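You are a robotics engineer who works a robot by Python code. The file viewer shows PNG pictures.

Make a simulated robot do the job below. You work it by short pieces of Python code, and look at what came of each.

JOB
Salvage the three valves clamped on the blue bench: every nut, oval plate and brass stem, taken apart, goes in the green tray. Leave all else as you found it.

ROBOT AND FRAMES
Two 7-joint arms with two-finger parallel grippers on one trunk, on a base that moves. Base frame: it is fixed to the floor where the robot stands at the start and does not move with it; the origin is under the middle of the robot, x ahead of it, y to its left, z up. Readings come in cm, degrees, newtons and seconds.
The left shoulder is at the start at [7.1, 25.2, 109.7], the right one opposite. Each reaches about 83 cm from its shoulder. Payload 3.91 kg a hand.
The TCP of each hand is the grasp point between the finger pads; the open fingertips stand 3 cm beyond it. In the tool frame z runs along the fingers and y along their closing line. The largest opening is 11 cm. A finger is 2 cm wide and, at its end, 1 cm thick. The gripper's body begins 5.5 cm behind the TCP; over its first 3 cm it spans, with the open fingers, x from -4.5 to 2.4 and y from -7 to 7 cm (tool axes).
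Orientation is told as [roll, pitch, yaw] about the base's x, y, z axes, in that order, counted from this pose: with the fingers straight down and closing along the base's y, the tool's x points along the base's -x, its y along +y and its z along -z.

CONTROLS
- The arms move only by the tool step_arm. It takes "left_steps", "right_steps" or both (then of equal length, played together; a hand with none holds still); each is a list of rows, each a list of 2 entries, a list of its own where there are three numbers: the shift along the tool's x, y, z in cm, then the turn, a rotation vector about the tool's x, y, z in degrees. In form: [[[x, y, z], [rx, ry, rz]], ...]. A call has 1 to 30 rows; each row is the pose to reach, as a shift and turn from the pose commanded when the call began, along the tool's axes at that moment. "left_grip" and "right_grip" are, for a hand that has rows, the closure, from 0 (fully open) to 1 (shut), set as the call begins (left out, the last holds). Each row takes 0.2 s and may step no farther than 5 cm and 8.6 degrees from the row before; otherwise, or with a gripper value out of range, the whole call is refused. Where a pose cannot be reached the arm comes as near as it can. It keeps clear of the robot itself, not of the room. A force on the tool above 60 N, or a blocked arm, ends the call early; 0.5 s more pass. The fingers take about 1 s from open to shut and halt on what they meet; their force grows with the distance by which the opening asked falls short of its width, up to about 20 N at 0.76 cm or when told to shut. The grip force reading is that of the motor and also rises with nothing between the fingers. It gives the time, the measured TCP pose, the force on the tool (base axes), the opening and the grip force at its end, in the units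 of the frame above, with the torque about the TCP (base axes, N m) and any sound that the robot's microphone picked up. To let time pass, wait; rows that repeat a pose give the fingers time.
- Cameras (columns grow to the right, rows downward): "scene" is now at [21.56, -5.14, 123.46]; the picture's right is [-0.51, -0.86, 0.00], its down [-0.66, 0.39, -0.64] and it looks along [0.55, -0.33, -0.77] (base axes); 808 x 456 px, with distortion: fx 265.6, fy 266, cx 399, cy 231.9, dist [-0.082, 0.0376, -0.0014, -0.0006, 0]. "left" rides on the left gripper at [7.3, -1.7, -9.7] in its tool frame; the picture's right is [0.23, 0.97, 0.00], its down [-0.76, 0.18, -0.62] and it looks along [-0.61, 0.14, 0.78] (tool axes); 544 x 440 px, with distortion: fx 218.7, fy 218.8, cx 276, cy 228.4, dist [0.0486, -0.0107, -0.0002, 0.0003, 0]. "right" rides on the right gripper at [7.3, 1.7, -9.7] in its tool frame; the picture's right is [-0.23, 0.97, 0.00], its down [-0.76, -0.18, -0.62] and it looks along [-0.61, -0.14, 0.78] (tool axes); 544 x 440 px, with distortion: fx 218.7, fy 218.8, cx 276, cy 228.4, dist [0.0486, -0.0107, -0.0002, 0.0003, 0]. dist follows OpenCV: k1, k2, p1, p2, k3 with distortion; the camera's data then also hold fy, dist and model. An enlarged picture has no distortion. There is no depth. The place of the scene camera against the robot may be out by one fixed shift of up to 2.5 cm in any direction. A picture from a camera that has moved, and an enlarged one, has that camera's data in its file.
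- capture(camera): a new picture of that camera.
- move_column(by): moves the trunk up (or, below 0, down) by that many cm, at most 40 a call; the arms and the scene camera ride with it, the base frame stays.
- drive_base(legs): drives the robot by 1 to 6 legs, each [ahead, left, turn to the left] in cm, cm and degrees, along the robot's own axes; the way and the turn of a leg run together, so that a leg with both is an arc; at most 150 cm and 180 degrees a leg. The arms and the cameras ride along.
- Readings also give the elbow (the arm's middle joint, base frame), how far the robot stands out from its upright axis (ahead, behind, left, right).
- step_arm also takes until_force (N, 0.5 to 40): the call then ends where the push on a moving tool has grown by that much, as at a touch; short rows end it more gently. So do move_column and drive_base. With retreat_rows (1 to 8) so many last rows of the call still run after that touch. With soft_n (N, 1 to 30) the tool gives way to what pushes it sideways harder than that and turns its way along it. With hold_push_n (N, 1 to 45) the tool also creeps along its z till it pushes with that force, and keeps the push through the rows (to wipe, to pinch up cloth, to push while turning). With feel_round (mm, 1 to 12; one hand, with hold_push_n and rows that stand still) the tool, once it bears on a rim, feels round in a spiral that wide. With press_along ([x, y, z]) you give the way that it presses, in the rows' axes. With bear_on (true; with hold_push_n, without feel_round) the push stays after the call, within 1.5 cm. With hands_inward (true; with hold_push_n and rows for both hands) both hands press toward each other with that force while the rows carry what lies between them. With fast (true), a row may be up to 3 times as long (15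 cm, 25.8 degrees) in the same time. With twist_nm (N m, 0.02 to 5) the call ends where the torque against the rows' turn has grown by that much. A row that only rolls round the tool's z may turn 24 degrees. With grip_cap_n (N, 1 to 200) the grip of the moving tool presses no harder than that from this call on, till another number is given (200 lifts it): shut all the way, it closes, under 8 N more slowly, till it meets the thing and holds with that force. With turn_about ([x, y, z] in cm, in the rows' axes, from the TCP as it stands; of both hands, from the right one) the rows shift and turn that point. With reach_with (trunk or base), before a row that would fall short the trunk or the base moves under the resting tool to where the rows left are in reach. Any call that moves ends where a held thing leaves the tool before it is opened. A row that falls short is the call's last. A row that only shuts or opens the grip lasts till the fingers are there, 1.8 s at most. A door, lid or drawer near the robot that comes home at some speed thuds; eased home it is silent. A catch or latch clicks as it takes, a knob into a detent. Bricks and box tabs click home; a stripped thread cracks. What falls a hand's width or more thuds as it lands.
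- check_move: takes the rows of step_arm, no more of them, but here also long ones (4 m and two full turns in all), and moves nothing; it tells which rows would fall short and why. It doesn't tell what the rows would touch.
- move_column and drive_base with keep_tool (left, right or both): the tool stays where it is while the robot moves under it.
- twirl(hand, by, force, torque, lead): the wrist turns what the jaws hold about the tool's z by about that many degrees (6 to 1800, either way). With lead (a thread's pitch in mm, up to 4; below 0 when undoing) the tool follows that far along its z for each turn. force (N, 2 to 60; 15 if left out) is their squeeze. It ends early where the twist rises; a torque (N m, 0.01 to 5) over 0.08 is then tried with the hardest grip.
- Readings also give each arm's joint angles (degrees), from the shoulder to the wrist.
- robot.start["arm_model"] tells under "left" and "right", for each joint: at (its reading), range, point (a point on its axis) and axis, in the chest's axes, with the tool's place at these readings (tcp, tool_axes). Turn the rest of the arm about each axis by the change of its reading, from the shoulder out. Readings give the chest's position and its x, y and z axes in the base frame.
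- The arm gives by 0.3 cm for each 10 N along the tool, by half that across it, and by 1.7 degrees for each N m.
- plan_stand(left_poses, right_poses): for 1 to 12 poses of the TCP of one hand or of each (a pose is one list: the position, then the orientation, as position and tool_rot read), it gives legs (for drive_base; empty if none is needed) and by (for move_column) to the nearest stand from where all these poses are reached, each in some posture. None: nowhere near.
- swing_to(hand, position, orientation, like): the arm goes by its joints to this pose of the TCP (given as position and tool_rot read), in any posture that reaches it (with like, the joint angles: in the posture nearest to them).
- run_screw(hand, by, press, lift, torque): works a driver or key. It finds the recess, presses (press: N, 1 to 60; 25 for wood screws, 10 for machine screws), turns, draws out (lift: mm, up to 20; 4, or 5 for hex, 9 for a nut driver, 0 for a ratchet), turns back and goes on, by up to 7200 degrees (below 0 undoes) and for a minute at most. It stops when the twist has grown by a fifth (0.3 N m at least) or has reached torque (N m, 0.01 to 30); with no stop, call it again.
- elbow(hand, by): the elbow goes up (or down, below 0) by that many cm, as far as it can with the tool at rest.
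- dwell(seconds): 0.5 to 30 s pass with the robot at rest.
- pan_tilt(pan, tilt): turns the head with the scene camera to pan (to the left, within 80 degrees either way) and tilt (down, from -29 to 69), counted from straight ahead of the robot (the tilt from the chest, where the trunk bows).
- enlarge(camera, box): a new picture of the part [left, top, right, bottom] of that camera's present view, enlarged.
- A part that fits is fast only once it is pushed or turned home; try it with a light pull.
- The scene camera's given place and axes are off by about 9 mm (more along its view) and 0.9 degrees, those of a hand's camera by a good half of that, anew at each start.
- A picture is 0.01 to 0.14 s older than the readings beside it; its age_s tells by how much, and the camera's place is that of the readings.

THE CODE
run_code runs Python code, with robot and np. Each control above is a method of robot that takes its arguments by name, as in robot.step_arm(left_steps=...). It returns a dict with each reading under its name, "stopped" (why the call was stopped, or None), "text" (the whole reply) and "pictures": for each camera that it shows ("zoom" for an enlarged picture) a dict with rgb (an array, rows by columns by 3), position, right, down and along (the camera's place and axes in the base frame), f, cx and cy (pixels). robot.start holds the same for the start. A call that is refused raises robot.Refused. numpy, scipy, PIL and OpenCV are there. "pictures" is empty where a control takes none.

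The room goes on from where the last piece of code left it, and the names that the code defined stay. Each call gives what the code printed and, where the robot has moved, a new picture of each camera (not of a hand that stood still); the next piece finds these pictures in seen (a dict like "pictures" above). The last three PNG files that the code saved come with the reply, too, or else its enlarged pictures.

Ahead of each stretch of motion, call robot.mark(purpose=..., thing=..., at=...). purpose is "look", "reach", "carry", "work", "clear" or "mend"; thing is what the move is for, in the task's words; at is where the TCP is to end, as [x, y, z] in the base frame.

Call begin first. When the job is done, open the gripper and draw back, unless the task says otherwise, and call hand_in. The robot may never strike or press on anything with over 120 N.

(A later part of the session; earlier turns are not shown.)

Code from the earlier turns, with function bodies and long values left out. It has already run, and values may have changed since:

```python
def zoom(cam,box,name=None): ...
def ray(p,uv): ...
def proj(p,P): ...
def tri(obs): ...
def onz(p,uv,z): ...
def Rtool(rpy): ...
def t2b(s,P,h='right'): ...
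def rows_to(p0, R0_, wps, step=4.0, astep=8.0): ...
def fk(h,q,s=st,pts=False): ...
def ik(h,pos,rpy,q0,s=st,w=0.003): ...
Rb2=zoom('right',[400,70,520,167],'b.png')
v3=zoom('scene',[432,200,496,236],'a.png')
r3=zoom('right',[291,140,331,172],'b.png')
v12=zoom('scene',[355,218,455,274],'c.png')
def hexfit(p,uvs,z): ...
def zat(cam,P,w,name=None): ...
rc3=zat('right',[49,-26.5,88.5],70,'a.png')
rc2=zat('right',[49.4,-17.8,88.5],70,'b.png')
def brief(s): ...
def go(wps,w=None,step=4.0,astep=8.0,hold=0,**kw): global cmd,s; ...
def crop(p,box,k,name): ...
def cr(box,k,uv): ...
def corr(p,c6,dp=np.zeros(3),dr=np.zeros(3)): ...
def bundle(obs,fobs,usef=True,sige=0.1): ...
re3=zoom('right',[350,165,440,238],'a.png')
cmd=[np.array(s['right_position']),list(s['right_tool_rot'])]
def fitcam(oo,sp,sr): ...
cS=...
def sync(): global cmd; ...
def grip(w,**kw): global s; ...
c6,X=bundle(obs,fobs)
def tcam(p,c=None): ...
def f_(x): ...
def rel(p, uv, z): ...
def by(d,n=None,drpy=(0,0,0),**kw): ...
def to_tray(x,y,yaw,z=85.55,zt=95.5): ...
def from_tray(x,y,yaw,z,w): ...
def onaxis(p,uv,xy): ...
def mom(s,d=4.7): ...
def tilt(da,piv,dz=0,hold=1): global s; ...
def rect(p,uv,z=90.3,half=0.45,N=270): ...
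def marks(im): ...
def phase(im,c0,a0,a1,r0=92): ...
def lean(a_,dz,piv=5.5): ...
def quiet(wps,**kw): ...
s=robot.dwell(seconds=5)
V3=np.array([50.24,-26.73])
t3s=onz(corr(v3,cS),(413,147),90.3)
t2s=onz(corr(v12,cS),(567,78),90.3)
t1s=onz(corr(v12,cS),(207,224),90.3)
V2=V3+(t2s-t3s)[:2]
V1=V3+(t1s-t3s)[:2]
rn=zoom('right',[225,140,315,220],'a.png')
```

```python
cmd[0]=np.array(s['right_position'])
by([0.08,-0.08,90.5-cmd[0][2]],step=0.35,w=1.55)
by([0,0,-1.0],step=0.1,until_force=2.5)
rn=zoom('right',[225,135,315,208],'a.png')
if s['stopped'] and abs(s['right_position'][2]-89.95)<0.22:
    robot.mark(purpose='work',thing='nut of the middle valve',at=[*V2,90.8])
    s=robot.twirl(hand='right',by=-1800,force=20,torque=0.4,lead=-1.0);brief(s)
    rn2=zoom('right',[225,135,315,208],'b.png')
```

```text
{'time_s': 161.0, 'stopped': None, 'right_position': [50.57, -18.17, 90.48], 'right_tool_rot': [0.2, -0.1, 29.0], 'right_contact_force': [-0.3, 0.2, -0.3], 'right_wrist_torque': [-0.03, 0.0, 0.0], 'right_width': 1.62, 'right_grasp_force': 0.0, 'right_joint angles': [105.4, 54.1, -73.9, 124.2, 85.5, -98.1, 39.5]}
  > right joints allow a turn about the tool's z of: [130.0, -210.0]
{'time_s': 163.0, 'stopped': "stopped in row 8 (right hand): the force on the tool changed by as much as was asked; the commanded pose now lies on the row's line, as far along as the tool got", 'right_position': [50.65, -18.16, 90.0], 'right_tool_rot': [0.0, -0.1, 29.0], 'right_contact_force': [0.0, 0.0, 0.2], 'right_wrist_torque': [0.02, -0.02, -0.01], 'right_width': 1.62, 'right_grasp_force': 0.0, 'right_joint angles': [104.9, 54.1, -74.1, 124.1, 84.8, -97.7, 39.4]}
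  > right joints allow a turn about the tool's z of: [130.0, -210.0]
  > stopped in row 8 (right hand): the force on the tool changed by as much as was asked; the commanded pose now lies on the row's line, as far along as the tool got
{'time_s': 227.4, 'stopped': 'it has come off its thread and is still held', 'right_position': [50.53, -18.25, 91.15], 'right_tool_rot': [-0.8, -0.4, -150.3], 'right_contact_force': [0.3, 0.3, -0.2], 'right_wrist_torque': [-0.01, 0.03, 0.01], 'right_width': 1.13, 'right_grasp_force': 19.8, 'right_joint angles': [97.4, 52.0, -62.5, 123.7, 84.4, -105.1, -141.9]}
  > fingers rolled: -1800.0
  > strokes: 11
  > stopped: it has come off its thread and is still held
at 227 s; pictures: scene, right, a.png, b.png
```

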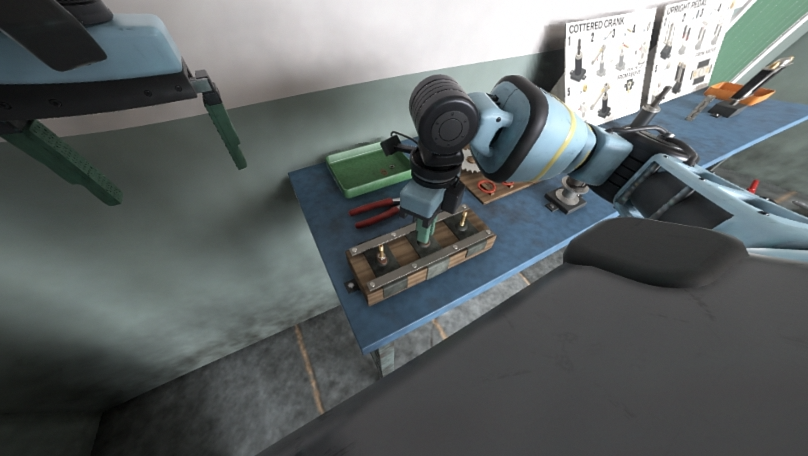

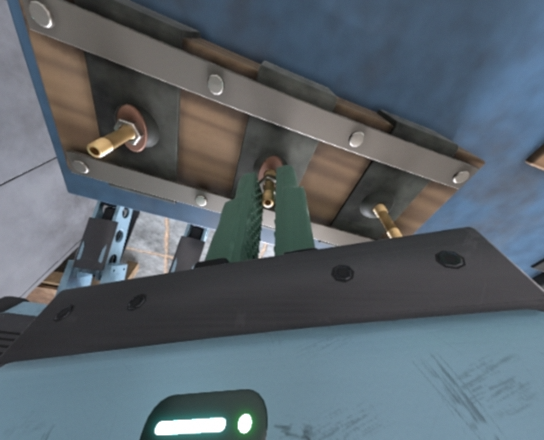

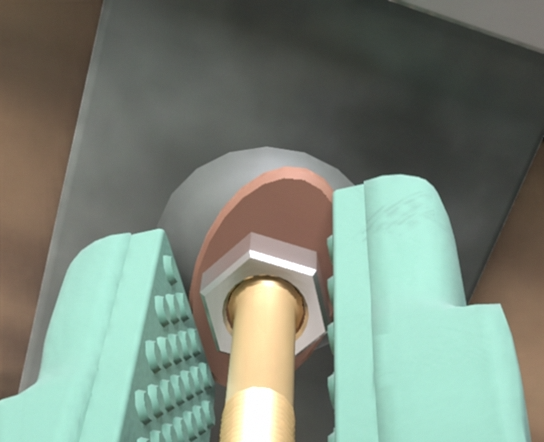

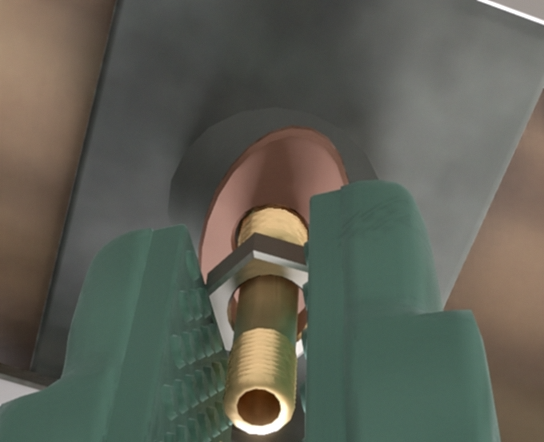

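```python
sync();cmd[1][2]%=360
robot.mark(purpose='carry',thing='nut of the middle valve',at=[76.7,-21.3,85.55])
by([0,0,3.6],step=0.5,until_force=8)
if not s['stopped'] and s['right_width']>1.0:
    to_tray(76.7,-21.3,95,z=85.6)
    rt=zoom('right',[200,100,340,213],'b.png')
    if not s['stopped'] and s['right_width']>1.0:
        robot.mark(purpose='clear',thing='nut of the middle valve',at=[76.7,-21.3,90.5])
        grip(2.2);by([0,0,4.5],step=2.3)
        robot.mark(purpose='reach',thing='oval plate of the middle valve',at=[*V2,89.55])
        from_tray(50.56,-18.17,88,91.2,3.5)
        rp2=zoom('right',[215,125,325,214],'a.png')
```

```text
{'time_s': 229.4, 'stopped': None, 'right_position': [50.55, -18.19, 94.63], 'right_tool_rot': [-0.8, -0.4, -150.3], 'right_contact_force': [-0.7, -0.8, 0.0], 'right_wrist_torque': [0.03, -0.03, 0.01], 'right_width': 1.13, 'right_grasp_force': 19.8, 'right_joint angles': [108.0, 53.0, -68.3, 123.2, 91.4, -103.9, -140.6]}
  > right joints allow a turn about the tool's z of: [310.0, -30.0]
{'time_s': 233.8, 'stopped': None, 'right_position': [76.75, -21.35, 85.56], 'right_tool_rot': [-0.1, 0.2, 95.0], 'right_contact_force': [0.5, 0.7, 0.7], 'right_wrist_torque': [-0.01, -0.01, 0.0], 'right_width': 1.13, 'right_grasp_force': 20.1, 'right_joint angles': [109.7, 21.2, -74.8, 43.6, 75.0, -90.8, -73.9]}
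  > right joints allow a turn about the tool's z of: [250.0, -90.0]
{'time_s': 234.3, 'stopped': None, 'right_position': [76.76, -21.35, 85.56], 'right_tool_rot': [-0.1, 0.2, 95.0], 'right_contact_force': [0.3, 0.1, 0.4], 'right_wrist_torque': [0.0, 0.02, -0.01], 'right_width': 2.21, 'right_grasp_force': 0.0, 'right_joint angles': [109.7, 21.3, -74.8, 43.7, 75.0, -90.8, -73.9]}
  > right joints allow a turn about the tool's z of: [250.0, -90.0]
{'time_s': 235.2, 'stopped': None, 'right_position': [76.75, -21.26, 90.0], 'right_tool_rot': [-0.1, 0.2, 95.0], 'right_contact_force': [0.6, 0.3, -0.5], 'right_wrist_torque': [0.02, -0.01, -0.02], 'right_width': 2.21, 'right_grasp_force': 0.0, 'right_joint angles': [113.2, 21.6, -73.4, 44.8, 75.2, -95.2, -73.3]}
  > right joints allow a turn about the tool's z of: [250.0, -100.0]
{'time_s': 238.3, 'stopped': None, 'right_position': [50.66, -18.13, 91.05], 'right_tool_rot': [0.1, 0.0, 87.9], 'right_contact_force': [-0.5, 0.5, -0.6], 'right_wrist_torque': [-0.01, -0.02, -0.03], 'right_width': 3.53, 'right_grasp_force': 0.0, 'right_joint angles': [107.5, 53.9, -74.3, 124.0, 87.1, -98.6, -19.0]}
  > right joints allow a turn about the tool's z of: [190.0, -150.0]
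at 238 s; pictures: scene, right, b.png, a.png
```

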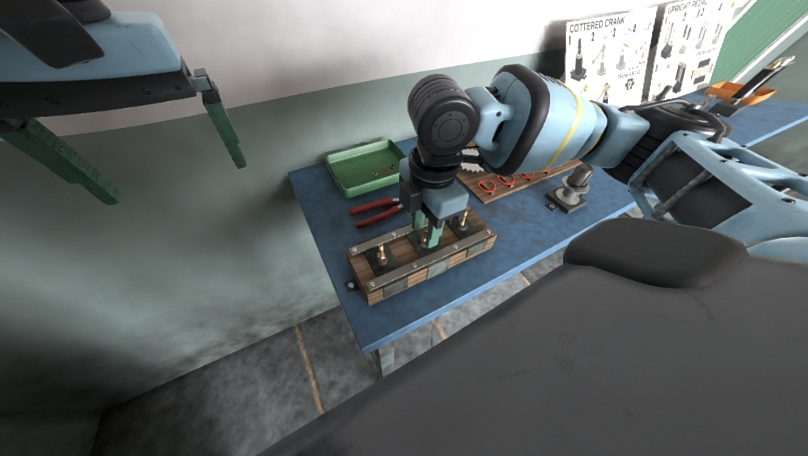

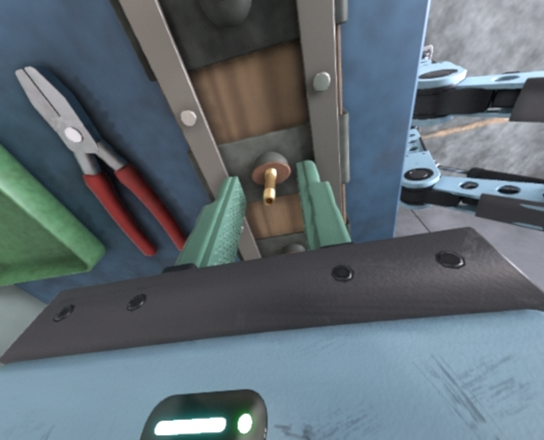

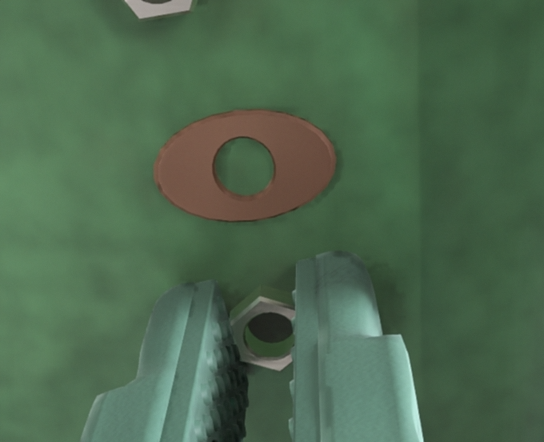

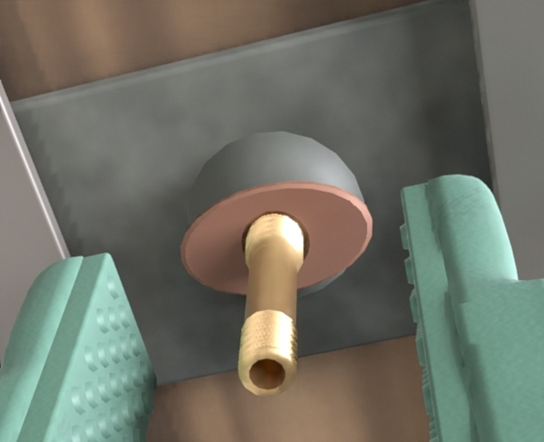

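```python
d=rel(rp2,(267,374),90.3);print(d,rel(rp2,(276,240),86.9))
by([d[0],d[1]*.6,89.58-s['right_position'][2]],step=0.6)
grip(0,grip_cap_n=10)
assert 2.4<s['right_width']<2.75
robot.mark(purpose='carry',thing='oval plate of the middle valve',at=[76.7,-18.8,85.6])
by([0,0,4.8],step=0.4,until_force=7)
assert not s['stopped'] and s['right_width']>2.4
ra=zoom('right',[215,125,325,214],'c.png')
to_tray(76.7,-18.8,88,z=85.6)
assert not s['stopped'] and s['right_width']>2.4
robot.mark(purpose='clear',thing='oval plate of the middle valve',at=[76.7,-18.8,90.5])
grip(3.4);by([0,0,5],step=2.5)
rt=zoom('right',[190,80,350,210],'b.png')
robot.mark(purpose='reach',thing='brass stem of the middle valve',at=[*V2,90.1])
from_tray(50.5,-18.17,88,91.0,2.4)
rp2=zoom('right',[215,135,325,224],'a.png')
```

```text
[-0.07 -0.15] [-0.07 -0.13]
{'time_s': 239.3, 'stopped': None, 'right_position': [50.57, -18.21, 89.56], 'right_tool_rot': [0.1, 0.0, 88.0], 'right_contact_force': [0.0, 0.4, -0.4], 'right_wrist_torque': [-0.04, 0.0, 0.01], 'right_width': 3.53, 'right_grasp_force': 0.0, 'right_joint angles': [105.7, 54.4, -75.1, 124.1, 85.0, -97.2, -19.7]}
  > right joints allow a turn about the tool's z of: [190.0, -150.0]
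{'time_s': 240.1, 'stopped': None, 'right_position': [50.57, -18.21, 89.55], 'right_tool_rot': [0.1, 0.0, 88.0], 'right_contact_force': [1.0, -0.9, 0.5], 'right_wrist_torque': [-0.01, -0.03, -0.02], 'right_width': 2.63, 'right_grasp_force': 9.5, 'right_joint angles': [105.7, 54.4, -75.1, 124.1, 84.9, -97.2, -19.7]}
  > right joints allow a turn about the tool's z of: [190.0, -150.0]
{'time_s': 243.0, 'stopped': None, 'right_position': [50.51, -18.28, 94.33], 'right_tool_rot': [0.1, 0.0, 88.0], 'right_contact_force': [0.2, 0.6, -0.1], 'right_wrist_torque': [-0.02, 0.01, -0.01], 'right_width': 2.57, 'right_grasp_force': 9.9, 'right_joint angles': [110.2, 53.6, -71.3, 123.8, 91.3, -102.1, -18.7]}
  > right joints allow a turn about the tool's z of: [190.0, -150.0]
{'time_s': 245.9, 'stopped': None, 'right_position': [76.62, -18.68, 85.49], 'right_tool_rot': [0.1, 0.0, 88.0], 'right_contact_force': [-0.2, 0.0, 0.2], 'right_wrist_torque': [0.02, 0.0, -0.04], 'right_width': 2.57, 'right_grasp_force': 9.3, 'right_joint angles': [111.0, 19.0, -78.5, 43.2, 78.1, -89.7, -64.6]}
  > right joints allow a turn about the tool's z of: [240.0, -100.0]
{'time_s': 246.5, 'stopped': None, 'right_position': [76.62, -18.66, 85.52], 'right_tool_rot': [0.1, 0.0, 88.0], 'right_contact_force': [-1.2, -0.2, -0.2], 'right_wrist_torque': [0.02, 0.01, -0.04], 'right_width': 3.4, 'right_grasp_force': 0.0, 'right_joint angles': [111.0, 19.0, -78.5, 43.2, 78.1, -89.7, -64.6]}
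  > right joints allow a turn about the tool's z of: [240.0, -100.0]
{'time_s': 247.4, 'stopped': None, 'right_position': [76.69, -18.72, 90.59], 'right_tool_rot': [0.0, 0.0, 88.0], 'right_contact_force': [-0.2, -0.1, -0.2], 'right_wrist_torque': [0.0, 0.01, 0.01], 'right_width': 3.4, 'right_grasp_force': 0.0, 'right_joint angles': [115.0, 19.6, -76.7, 44.8, 78.5, -94.8, -63.8]}
  > right joints allow a turn about the tool's z of: [240.0, -100.0]
{'time_s': 250.4, 'stopped': None, 'right_position': [50.53, -18.18, 90.79], 'right_tool_rot': [-0.1, 0.1, 87.9], 'right_contact_force': [-0.8, 0.2, 0.1], 'right_wrist_torque': [0.03, -0.02, -0.01], 'right_width': 2.37, 'right_grasp_force': 0.0, 'right_joint angles': [106.8, 54.2, -74.3, 124.3, 86.3, -98.3, -19.2]}
  > right joints allow a turn about the tool's z of: [190.0, -150.0]
at 250 s; pictures: scene, right, c.png, b.png, a.png
```

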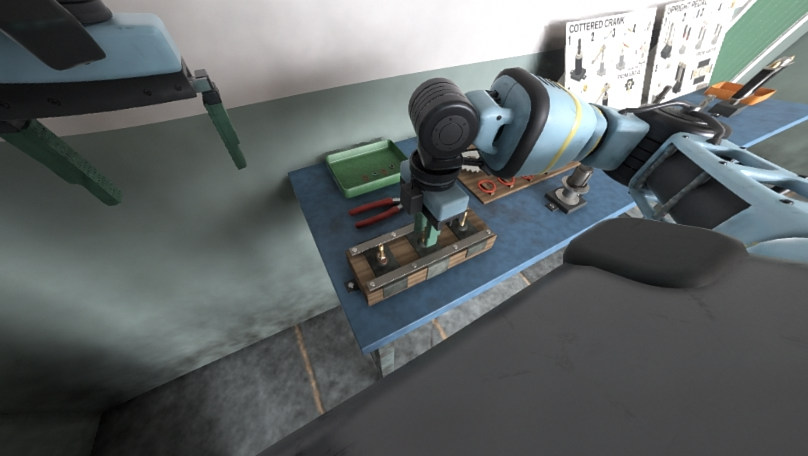

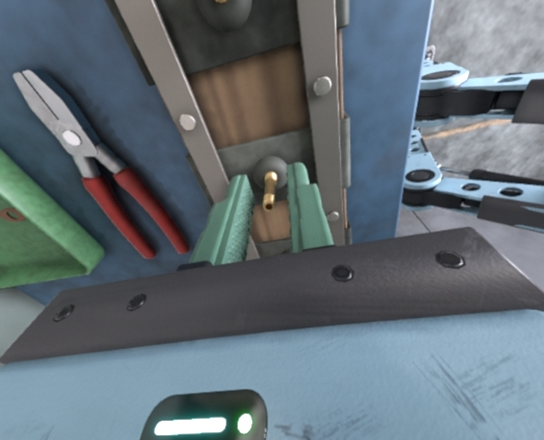

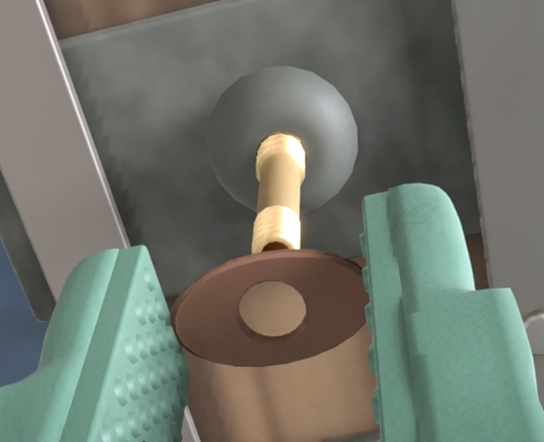

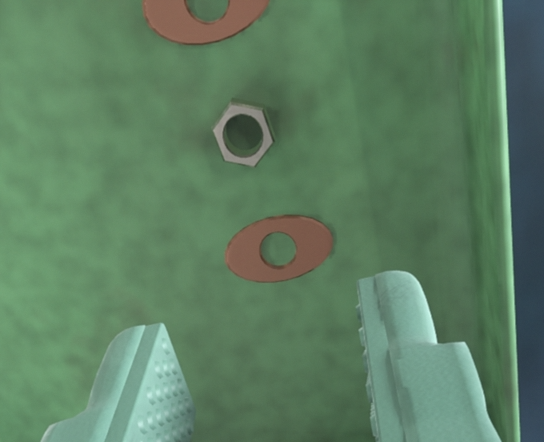

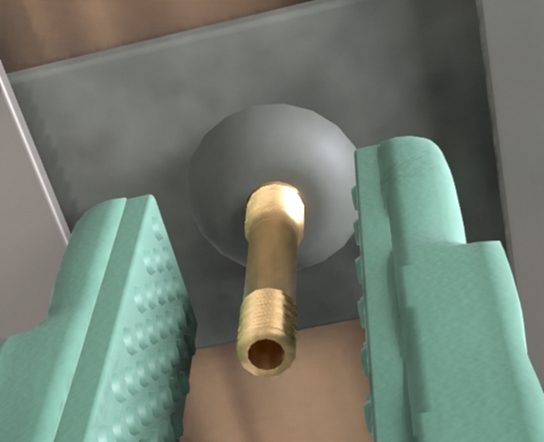

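```python
d=rel(rp2,(266,354),90.3);print(d)
by([d[0],d[1]*.6,89.85-s['right_position'][2]],step=0.5)
grip(0,grip_cap_n=200)
ra=zoom('right',[225,150,315,230],'a.png')
robot.mark(purpose='work',thing='brass stem of the middle valve',at=(cmd[0]+[0,0,1.0]).tolist())
by([0,0,0.9],step=0.15,hold=2)
rb=zoom('right',[225,150,315,230],'b.png')
sg=zoom('scene',[395,210,455,255],'c.png')
```

```text
[-0.02  0.05]
{'time_s': 251.1, 'stopped': None, 'right_position': [50.39, -18.11, 89.94], 'right_tool_rot': [-0.1, 0.1, 88.0], 'right_contact_force': [-1.2, -0.5, 0.3], 'right_wrist_torque': [-0.01, -0.04, 0.05], 'right_width': 2.37, 'right_grasp_force': 0.0, 'right_joint angles': [105.8, 54.2, -74.8, 124.5, 85.1, -97.6, -19.1]}
  > right joints allow a turn about the tool's z of: [190.0, -150.0]
{'time_s': 251.9, 'stopped': None, 'right_position': [50.52, -18.21, 89.9], 'right_tool_rot': [-0.1, 0.1, 87.9], 'right_contact_force': [1.0, 0.1, -0.3], 'right_wrist_torque': [0.02, -0.01, -0.03], 'right_width': 0.6, 'right_grasp_force': 19.9, 'right_joint angles': [105.8, 54.2, -74.8, 124.3, 85.1, -97.5, -19.2]}
  > right joints allow a turn about the tool's z of: [190.0, -150.0]
{'time_s': 253.8, 'stopped': None, 'right_position': [50.48, -18.2, 90.31], 'right_tool_rot': [-0.1, 0.1, 88.0], 'right_contact_force': [1.4, -0.6, -16.3], 'right_wrist_torque': [0.01, 0.0, -0.02], 'right_width': 0.59, 'right_grasp_force': 19.7, 'right_joint angles': [106.2, 54.1, -74.4, 124.5, 85.7, -98.1, -19.0]}
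  > right joints allow a turn about the tool's z of: [190.0, -150.0]
at 254 s; pictures: scene, right, a.png, b.png, c.png
```

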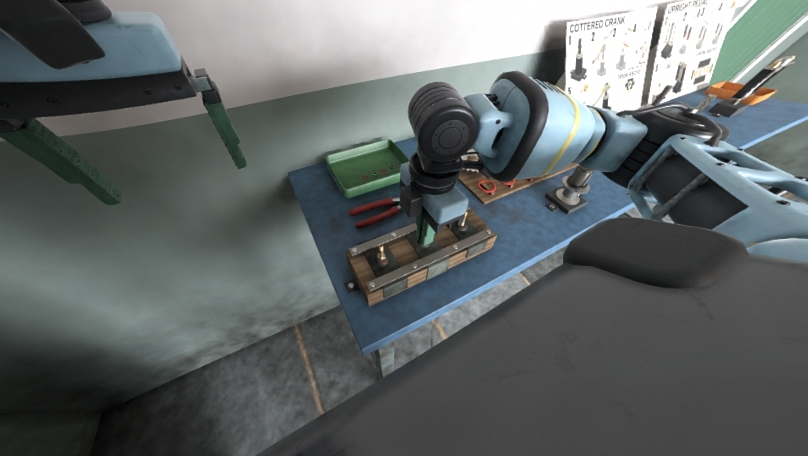

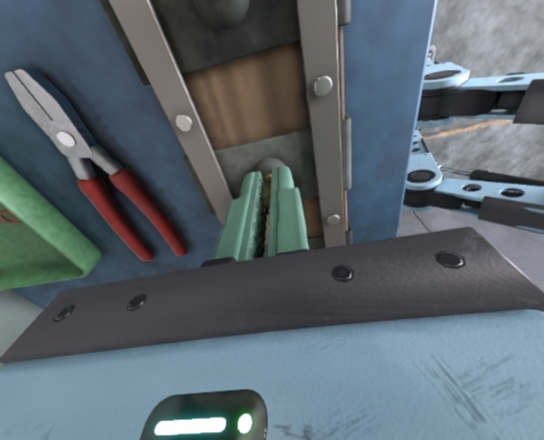

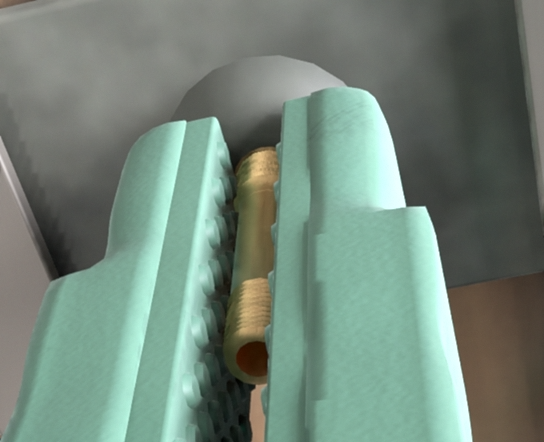

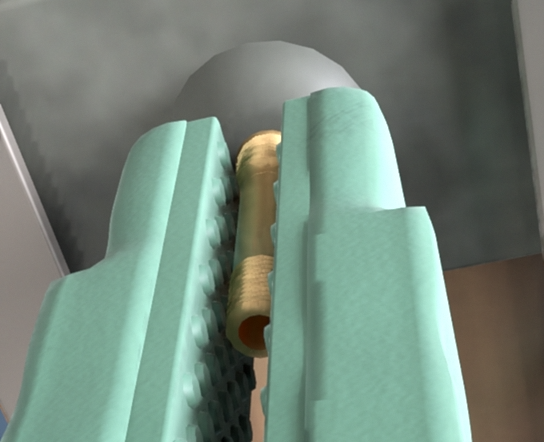

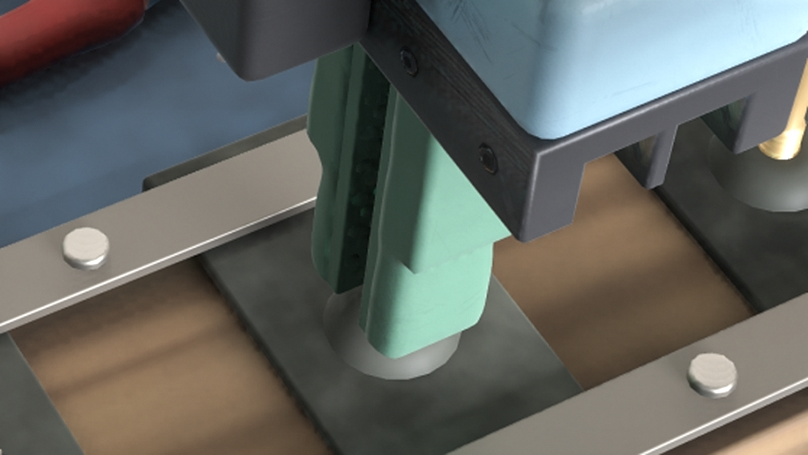

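```python
base=cmd[0].copy();yaw=88
def lean2(a_,dx,dz,piv=5.0):
    p,r=lean(a_,dz,piv);return (p+[dx,0,0],r)
robot.mark(purpose='work',thing='brass stem of the middle valve',at=lean2(11,.45,.5)[0].tolist())
for a_,dx,dz in ((7,.1,.12),(9,.25,.24),(11,.4,.36),(12,.5,.5)):
    quiet([lean2(a_,dx,dz)],astep=3,step=.2,hold=2)
    F=np.array(s['right_contact_force'])
    if np.linalg.norm(F)<6 or np.linalg.norm(F)>36 or s['right_width']>1.0: break
rb=zoom('right',[225,150,315,230],'b.png')
sg=zoom('scene',[395,210,455,255],'c.png')
```

```text
None [50.87, -18.2, 90.62] [6.3, 0.0, 88.3] [-10.4, 0.8, -12.3] M [-0.03 -0.78  0.01] w 0.63 []
None [50.86, -18.13, 90.85] [8.7, -0.3, 88.4] [-15.7, 0.9, -7.4] M [-0.05 -0.92 -0.  ] w 0.67 []
None [51.17, -18.16, 90.84] [11.0, 0.2, 88.6] [-18.4, -0.1, -7.6] M [ 0.01 -0.98  0.02] w 0.73 []
None [51.16, -18.12, 91.03] [12.5, 0.1, 88.3] [-22.0, -0.4, -6.8] M [ 0.03 -1.03 -0.02] w 0.78 []
at 258 s; pictures: scene, right, b.png, c.png
```

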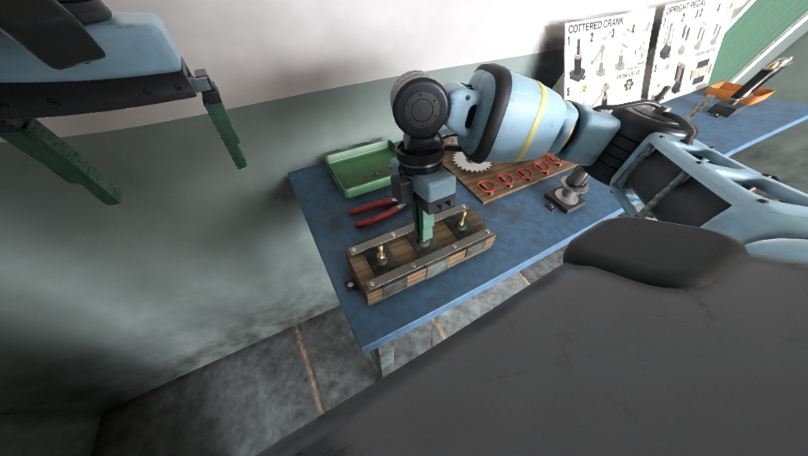

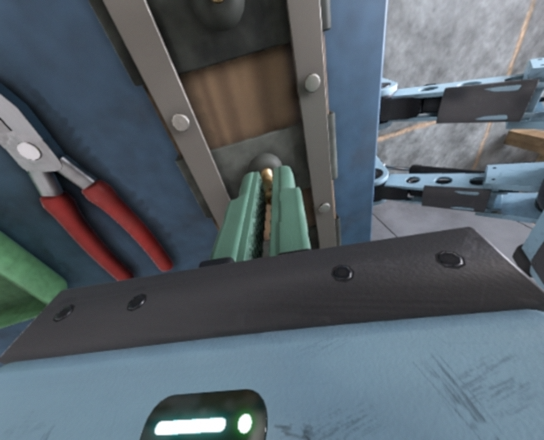

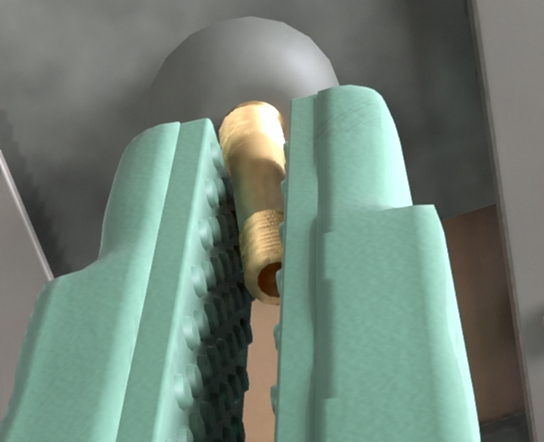

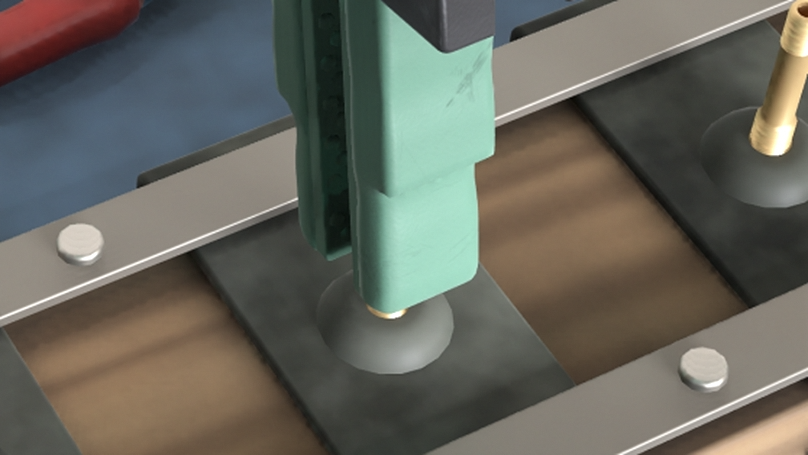

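```python
robot.mark(purpose='clear',thing='brass stem of the middle valve',at=[50.5,-18.2,94.8])
go([lean2(0,0,.3)],astep=6)
grip(2.4);cmd[0]=np.array(s['right_position'])
V2=np.array([50.52,-18.2]);V1=V2+[0.29,8.53]
robot.mark(purpose='reach',thing='nut of the left valve',at=[*V1,90])
go([([*V2,94.8],[0,0,78]),([*(V1+V2)/2,95.6],[0,0,58]),([*V1,94.8],[0,0,38]),([*V1,91.3],[0,0,29])],step=2,astep=8.4)
rn=zoom('right',[225,140,315,220],'a.png')
```

```text
{'time_s': 259.0, 'stopped': None, 'right_position': [50.54, -18.18, 91.18], 'right_tool_rot': [0.0, 0.0, 87.9], 'right_contact_force': [1.5, -1.5, -1.9], 'right_wrist_torque': [-0.02, -0.04, 0.01], 'right_width': 0.47, 'right_grasp_force': 20.2, 'right_joint angles': [106.4, 53.9, -73.0, 124.3, 86.7, -99.4, -18.9]}
  > right joints allow a turn about the tool's z of: [190.0, -150.0]
{'time_s': 259.7, 'stopped': None, 'right_position': [50.45, -18.01, 91.16], 'right_tool_rot': [-0.1, 0.0, 88.1], 'right_contact_force': [-0.3, -0.1, 0.4], 'right_wrist_torque': [-0.05, 0.01, 0.03], 'right_width': 2.39, 'right_grasp_force': 0.1, 'right_joint angles': [106.3, 53.9, -73.1, 124.5, 86.5, -99.2, -18.8]}
  > right joints allow a turn about the tool's z of: [190.0, -150.0]
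{'time_s': 262.2, 'stopped': None, 'right_position': [50.81, -9.64, 91.19], 'right_tool_rot': [0.1, -0.1, 29.0], 'right_contact_force': [0.2, -0.2, 0.3], 'right_wrist_torque': [0.0, 0.0, 0.02], 'right_width': 2.39, 'right_grasp_force': 0.1, 'right_joint angles': [111.7, 39.8, -79.5, 120.6, 87.1, -97.5, 51.0]}
  > right joints allow a turn about the tool's z of: [120.0, -220.0]
at 262 s; pictures: scene, right, a.png
```

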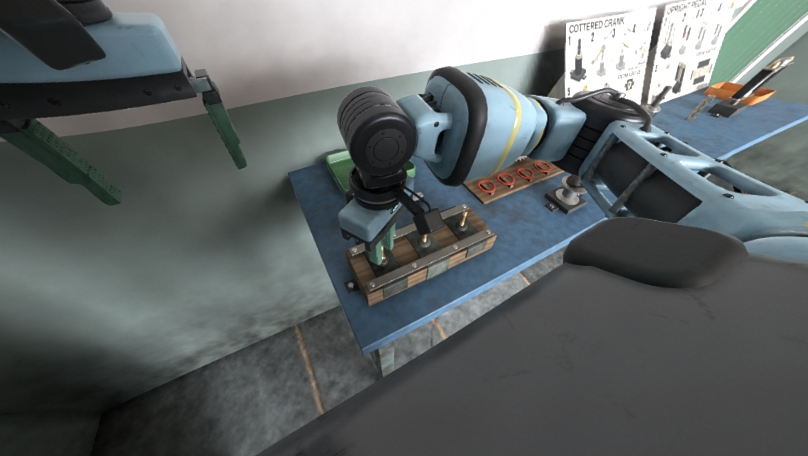

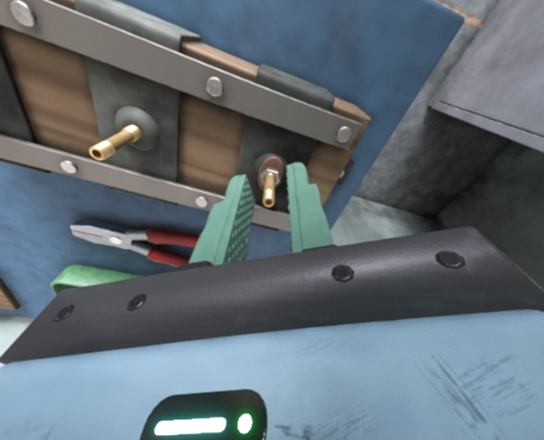

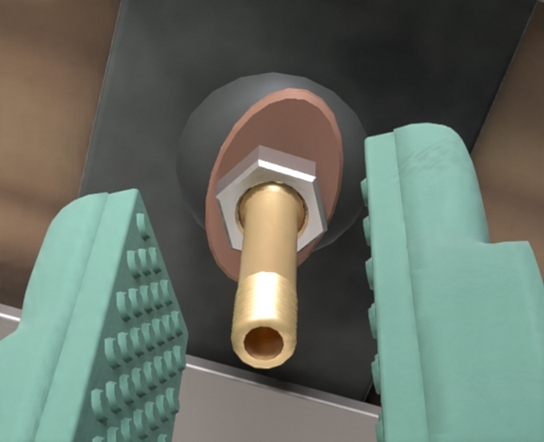

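```python
d=rel(rn,(263,343),90.3);print(d,rel(rn,(271,211),87.4))
print(hexfit(corr(rn,c6),[(217,195),(259,160),(313,176),(324,228)],87.4))
by([d[0]*.7,d[1]*.7,90.5-s['right_position'][2]],step=0.3,w=1.55)
by([0,0,-1.0],step=0.1,until_force=2.5)
rn=zoom('right',[225,135,315,208],'a.png')
if s['stopped'] and abs(s['right_position'][2]-89.95)<0.22:
    robot.mark(purpose='work',thing='nut of the left valve',at=[*V1,90.8])
    s=robot.twirl(hand='right',by=-1800,force=20,torque=0.4,lead=-1.0);brief(s)
    rn2=zoom('right',[225,135,315,208],'b.png')
```

```text
[ 0.01 -0.01] [ 0.02 -0.02]
(array([50.84, -9.7 ]), np.float64(1.18), np.float64(27.6))
{'time_s': 263.2, 'stopped': None, 'right_position': [50.83, -9.87, 90.58], 'right_tool_rot': [0.1, -0.1, 29.0], 'right_contact_force': [0.3, -0.6, -0.3], 'right_wrist_torque': [-0.01, 0.0, 0.01], 'right_width': 1.59, 'right_grasp_force': 0.0, 'right_joint angles': [111.0, 40.1, -79.9, 120.6, 86.2, -97.0, 50.6]}
  > right joints allow a turn about the tool's z of: [120.0, -220.0]
{'time_s': 265.2, 'stopped': "stopped in row 8 (right hand): the force on the tool changed by as much as was asked; the commanded pose now lies on the row's line, as far along as the tool got", 'right_position': [50.87, -9.83, 90.06], 'right_tool_rot': [0.1, -0.1, 29.0], 'right_contact_force': [-0.3, -0.5, 1.2], 'right_wrist_torque': [-0.01, -0.01, -0.03], 'right_width': 1.59, 'right_grasp_force': 0.0, 'right_joint angles': [110.4, 40.1, -80.2, 120.6, 85.4, -96.6, 50.5]}
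  > right joints allow a turn about the tool's z of: [120.0, -220.0]
  > stopped in row 8 (right hand): the force on the tool changed by as much as was asked; the commanded pose now lies on the row's line, as far along as the tool got
{'time_s': 330.3, 'stopped': 'it has come off its thread and is still held', 'right_position': [50.76, -9.73, 90.9], 'right_tool_rot': [-0.1, 0.1, -150.4], 'right_contact_force': [0.6, -0.2, 0.4], 'right_wrist_torque': [0.01, 0.01, -0.03], 'right_width': 1.11, 'right_grasp_force': 20.6, 'right_joint angles': [107.5, 39.1, -74.7, 120.5, 85.2, -101.2, -129.8]}
  > fingers rolled: -1800.0
  > strokes: 11
  > stopped: it has come off its thread and is still held
at 330 s; pictures: scene, right, a.png, b.png
```

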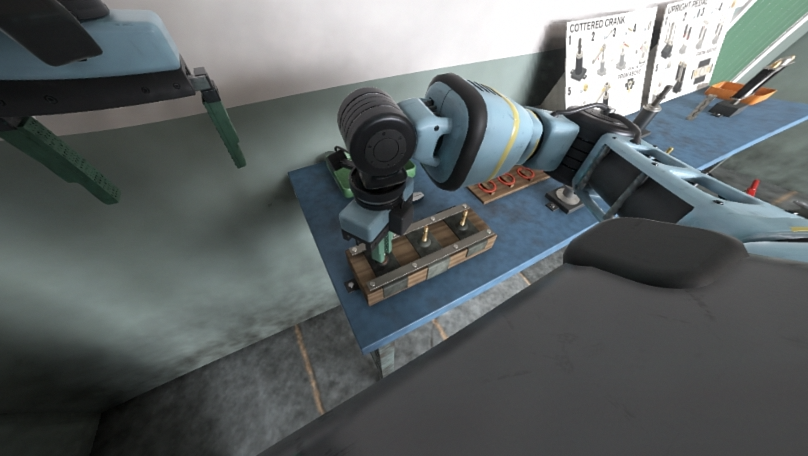

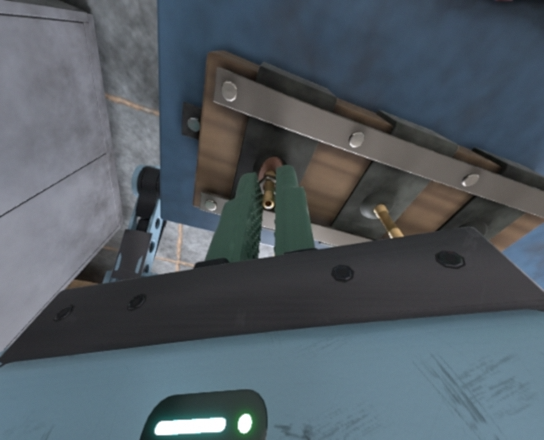

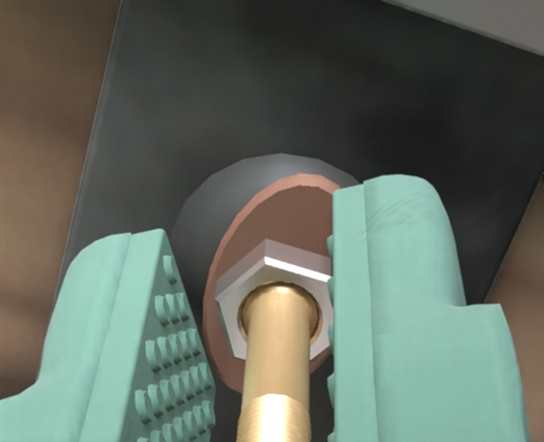

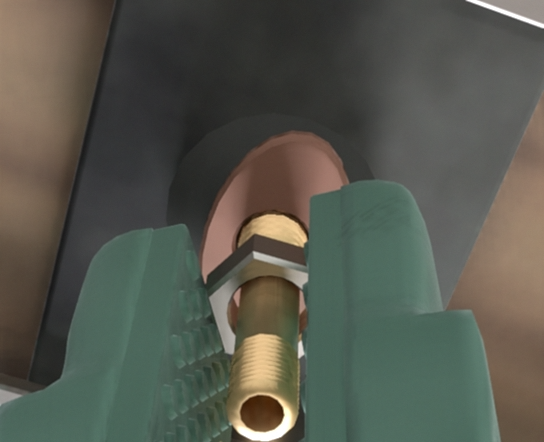

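```python
sync();cmd[1][2]%=360
robot.mark(purpose='carry',thing='nut of the left valve',at=[76.5,-16.5,85.6])
by([0,0,3.8],step=0.5,until_force=8)
assert not s['stopped'] and s['right_width']>1.0
to_tray(76.5,-16.5,95,z=85.6)
assert not s['stopped'] and s['right_width']>1.0
robot.mark(purpose='clear',thing='nut of the left valve',at=[76.5,-16.5,90.1])
grip(2.2);by([0,0,4.5],step=2.3)
rt=zoom('left',[0,125,160,255],'b.png')
robot.mark(purpose='reach',thing='oval plate of the left valve',at=[*V1,89.55])
from_tray(50.8,-9.72,88,91.2,3.5)
rp2=zoom('right',[215,125,325,214],'a.png')
rt=zoom('left',[0,125,160,255],'b.png')
```

```text
{'time_s': 332.4, 'stopped': None, 'right_position': [50.91, -9.9, 94.78], 'right_tool_rot': [-0.1, 0.1, -150.4], 'right_contact_force': [0.4, 0.3, 0.8], 'right_wrist_torque': [0.04, 0.0, 0.0], 'right_width': 1.11, 'right_grasp_force': 20.1, 'right_joint angles': [114.7, 39.1, -75.4, 120.0, 91.9, -101.7, -129.0]}
  > right joints allow a turn about the tool's z of: [300.0, -40.0]
{'time_s': 336.7, 'stopped': None, 'right_position': [76.67, -16.39, 85.74], 'right_tool_rot': [0.1, 0.3, 95.1], 'right_contact_force': [0.4, 0.2, 0.4], 'right_wrist_torque': [-0.02, -0.01, -0.01], 'right_width': 1.11, 'right_grasp_force': 20.3, 'right_joint angles': [111.3, 16.6, -77.8, 43.0, 76.9, -90.6, -69.7]}
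  > right joints allow a turn about the tool's z of: [240.0, -100.0]
{'time_s': 337.3, 'stopped': None, 'right_position': [76.67, -16.38, 85.75], 'right_tool_rot': [0.1, 0.3, 95.1], 'right_contact_force': [0.0, 0.0, -0.8], 'right_wrist_torque': [0.0, 0.04, 0.0], 'right_width': 2.21, 'right_grasp_force': 0.0, 'right_joint angles': [111.3, 16.6, -77.8, 43.0, 76.9, -90.6, -69.7]}
  > right joints allow a turn about the tool's z of: [240.0, -100.0]
{'time_s': 338.2, 'stopped': None, 'right_position': [76.7, -16.33, 90.33], 'right_tool_rot': [0.1, 0.3, 95.1], 'right_contact_force': [0.3, -0.5, -0.2], 'right_wrist_torque': [-0.01, -0.02, 0.01], 'right_width': 2.21, 'right_grasp_force': 0.1, 'right_joint angles': [116.0, 17.3, -78.9, 44.3, 79.9, -94.2, -68.8]}
  > right joints allow a turn about the tool's z of: [240.0, -100.0]
{'time_s': 341.3, 'stopped': None, 'right_position': [50.73, -9.91, 91.26], 'right_tool_rot': [-0.1, 0.2, 88.3], 'right_contact_force': [0.0, 0.1, 0.0], 'right_wrist_torque': [0.02, -0.01, -0.01], 'right_width': 3.55, 'right_grasp_force': 0.0, 'right_joint angles': [112.3, 39.9, -79.8, 120.7, 87.4, -97.5, -8.2]}
  > right joints allow a turn about the tool's z of: [180.0, -160.0]
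at 341 s; pictures: scene, right, a.png, b.png
```

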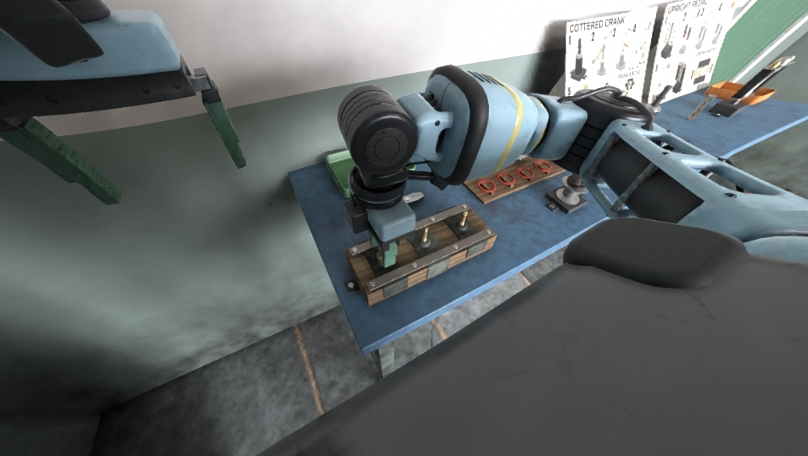

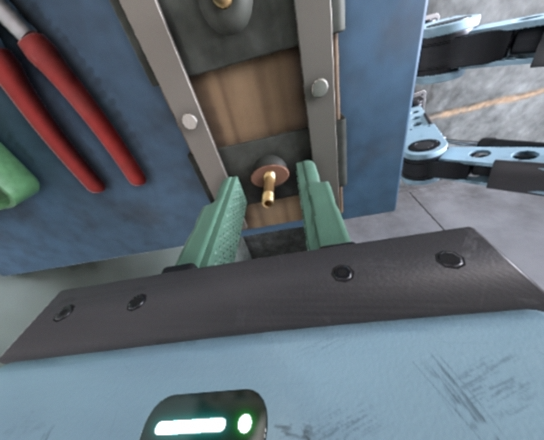

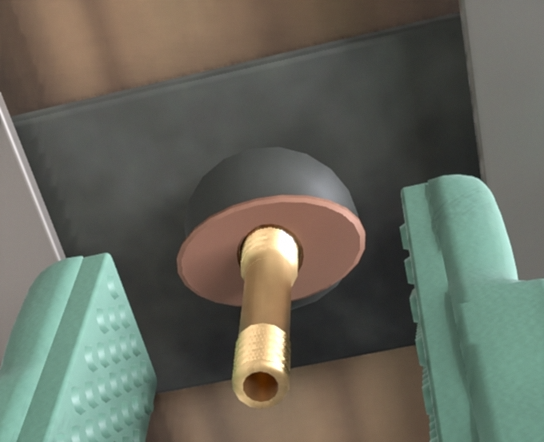

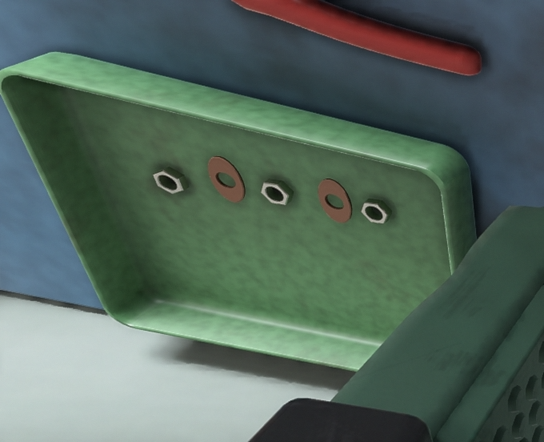

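```python
d=rel(rp2,(260,387),90.3);print(d,rel(rp2,(271,251),86.9))
by([d[0],d[1]*.6,89.55-s['right_position'][2]],step=0.6)
grip(0,grip_cap_n=10)
assert 2.4<s['right_width']<2.75
robot.mark(purpose='carry',thing='oval plate of the left valve',at=[76.3,-14.2,85.6])
by([0,0,4.8],step=0.4,until_force=7)
assert not s['stopped'] and s['right_width']>2.4
ra=zoom('right',[215,125,325,214],'c.png')
to_tray(76.3,-14.2,88,z=85.6)
assert not s['stopped'] and s['right_width']>2.4
robot.mark(purpose='clear',thing='oval plate of the left valve',at=[76.3,-14.2,90.5])
grip(3.4);by([0,0,5],step=2.5)
rt=zoom('right',[190,80,350,210],'b.png')
sv=zoom('scene',[350,195,500,290],'a.png')
```

```text
[0.09 0.13] [0.08 0.1 ]
{'time_s': 342.3, 'stopped': None, 'right_position': [50.86, -9.66, 89.44], 'right_tool_rot': [-0.1, 0.2, 88.3], 'right_contact_force': [0.3, -0.4, 0.3], 'right_wrist_torque': [0.02, 0.01, -0.01], 'right_width': 3.55, 'right_grasp_force': 0.0, 'right_joint angles': [110.4, 39.7, -81.0, 120.3, 84.9, -96.2, -8.6]}
  > right joints allow a turn about the tool's z of: [180.0, -160.0]
{'time_s': 343.3, 'stopped': None, 'right_position': [50.84, -9.68, 89.44], 'right_tool_rot': [-0.1, 0.2, 88.3], 'right_contact_force': [-0.5, -0.5, -0.9], 'right_wrist_torque': [0.01, -0.03, 0.01], 'right_width': 2.59, 'right_grasp_force': 9.6, 'right_joint angles': [110.4, 39.7, -81.0, 120.3, 84.9, -96.2, -8.6]}
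  > right joints allow a turn about the tool's z of: [180.0, -160.0]
{'time_s': 346.2, 'stopped': None, 'right_position': [51.0, -9.67, 94.51], 'right_tool_rot': [-0.1, 0.2, 88.3], 'right_contact_force': [0.0, 0.3, 0.1], 'right_wrist_torque': [-0.01, -0.01, 0.02], 'right_width': 2.59, 'right_grasp_force': 9.2, 'right_joint angles': [115.4, 39.1, -77.9, 119.8, 91.3, -99.8, -7.9]}
  > right joints allow a turn about the tool's z of: [180.0, -160.0]
{'time_s': 349.2, 'stopped': None, 'right_position': [76.49, -14.2, 85.68], 'right_tool_rot': [-0.1, 0.2, 88.3], 'right_contact_force': [0.8, -0.2, 0.4], 'right_wrist_torque': [-0.01, 0.01, 0.03], 'right_width': 2.59, 'right_grasp_force': 9.7, 'right_joint angles': [112.3, 15.2, -81.0, 44.1, 79.7, -89.3, -60.0]}
  > right joints allow a turn about the tool's z of: [230.0, -110.0]
{'time_s': 349.7, 'stopped': None, 'right_position': [76.49, -14.19, 85.67], 'right_tool_rot': [-0.1, 0.2, 88.3], 'right_contact_force': [-0.3, 0.0, -0.5], 'right_wrist_torque': [-0.01, 0.0, 0.01], 'right_width': 3.39, 'right_grasp_force': 0.0, 'right_joint angles': [112.3, 15.2, -81.0, 44.0, 79.6, -89.3, -60.0]}
  > right joints allow a turn about the tool's z of: [230.0, -110.0]
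{'time_s': 350.6, 'stopped': None, 'right_position': [76.41, -14.3, 90.68], 'right_tool_rot': [-0.2, 0.1, 88.3], 'right_contact_force': [0.3, 0.2, 0.7], 'right_wrist_torque': [0.0, 0.03, -0.01], 'right_width': 3.39, 'right_grasp_force': 0.1, 'right_joint angles': [117.1, 16.2, -81.5, 45.7, 82.4, -93.3, -59.2]}
  > right joints allow a turn about the tool's z of: [230.0, -110.0]
at 351 s; pictures: scene, right, c.png, b.png, a.png
```

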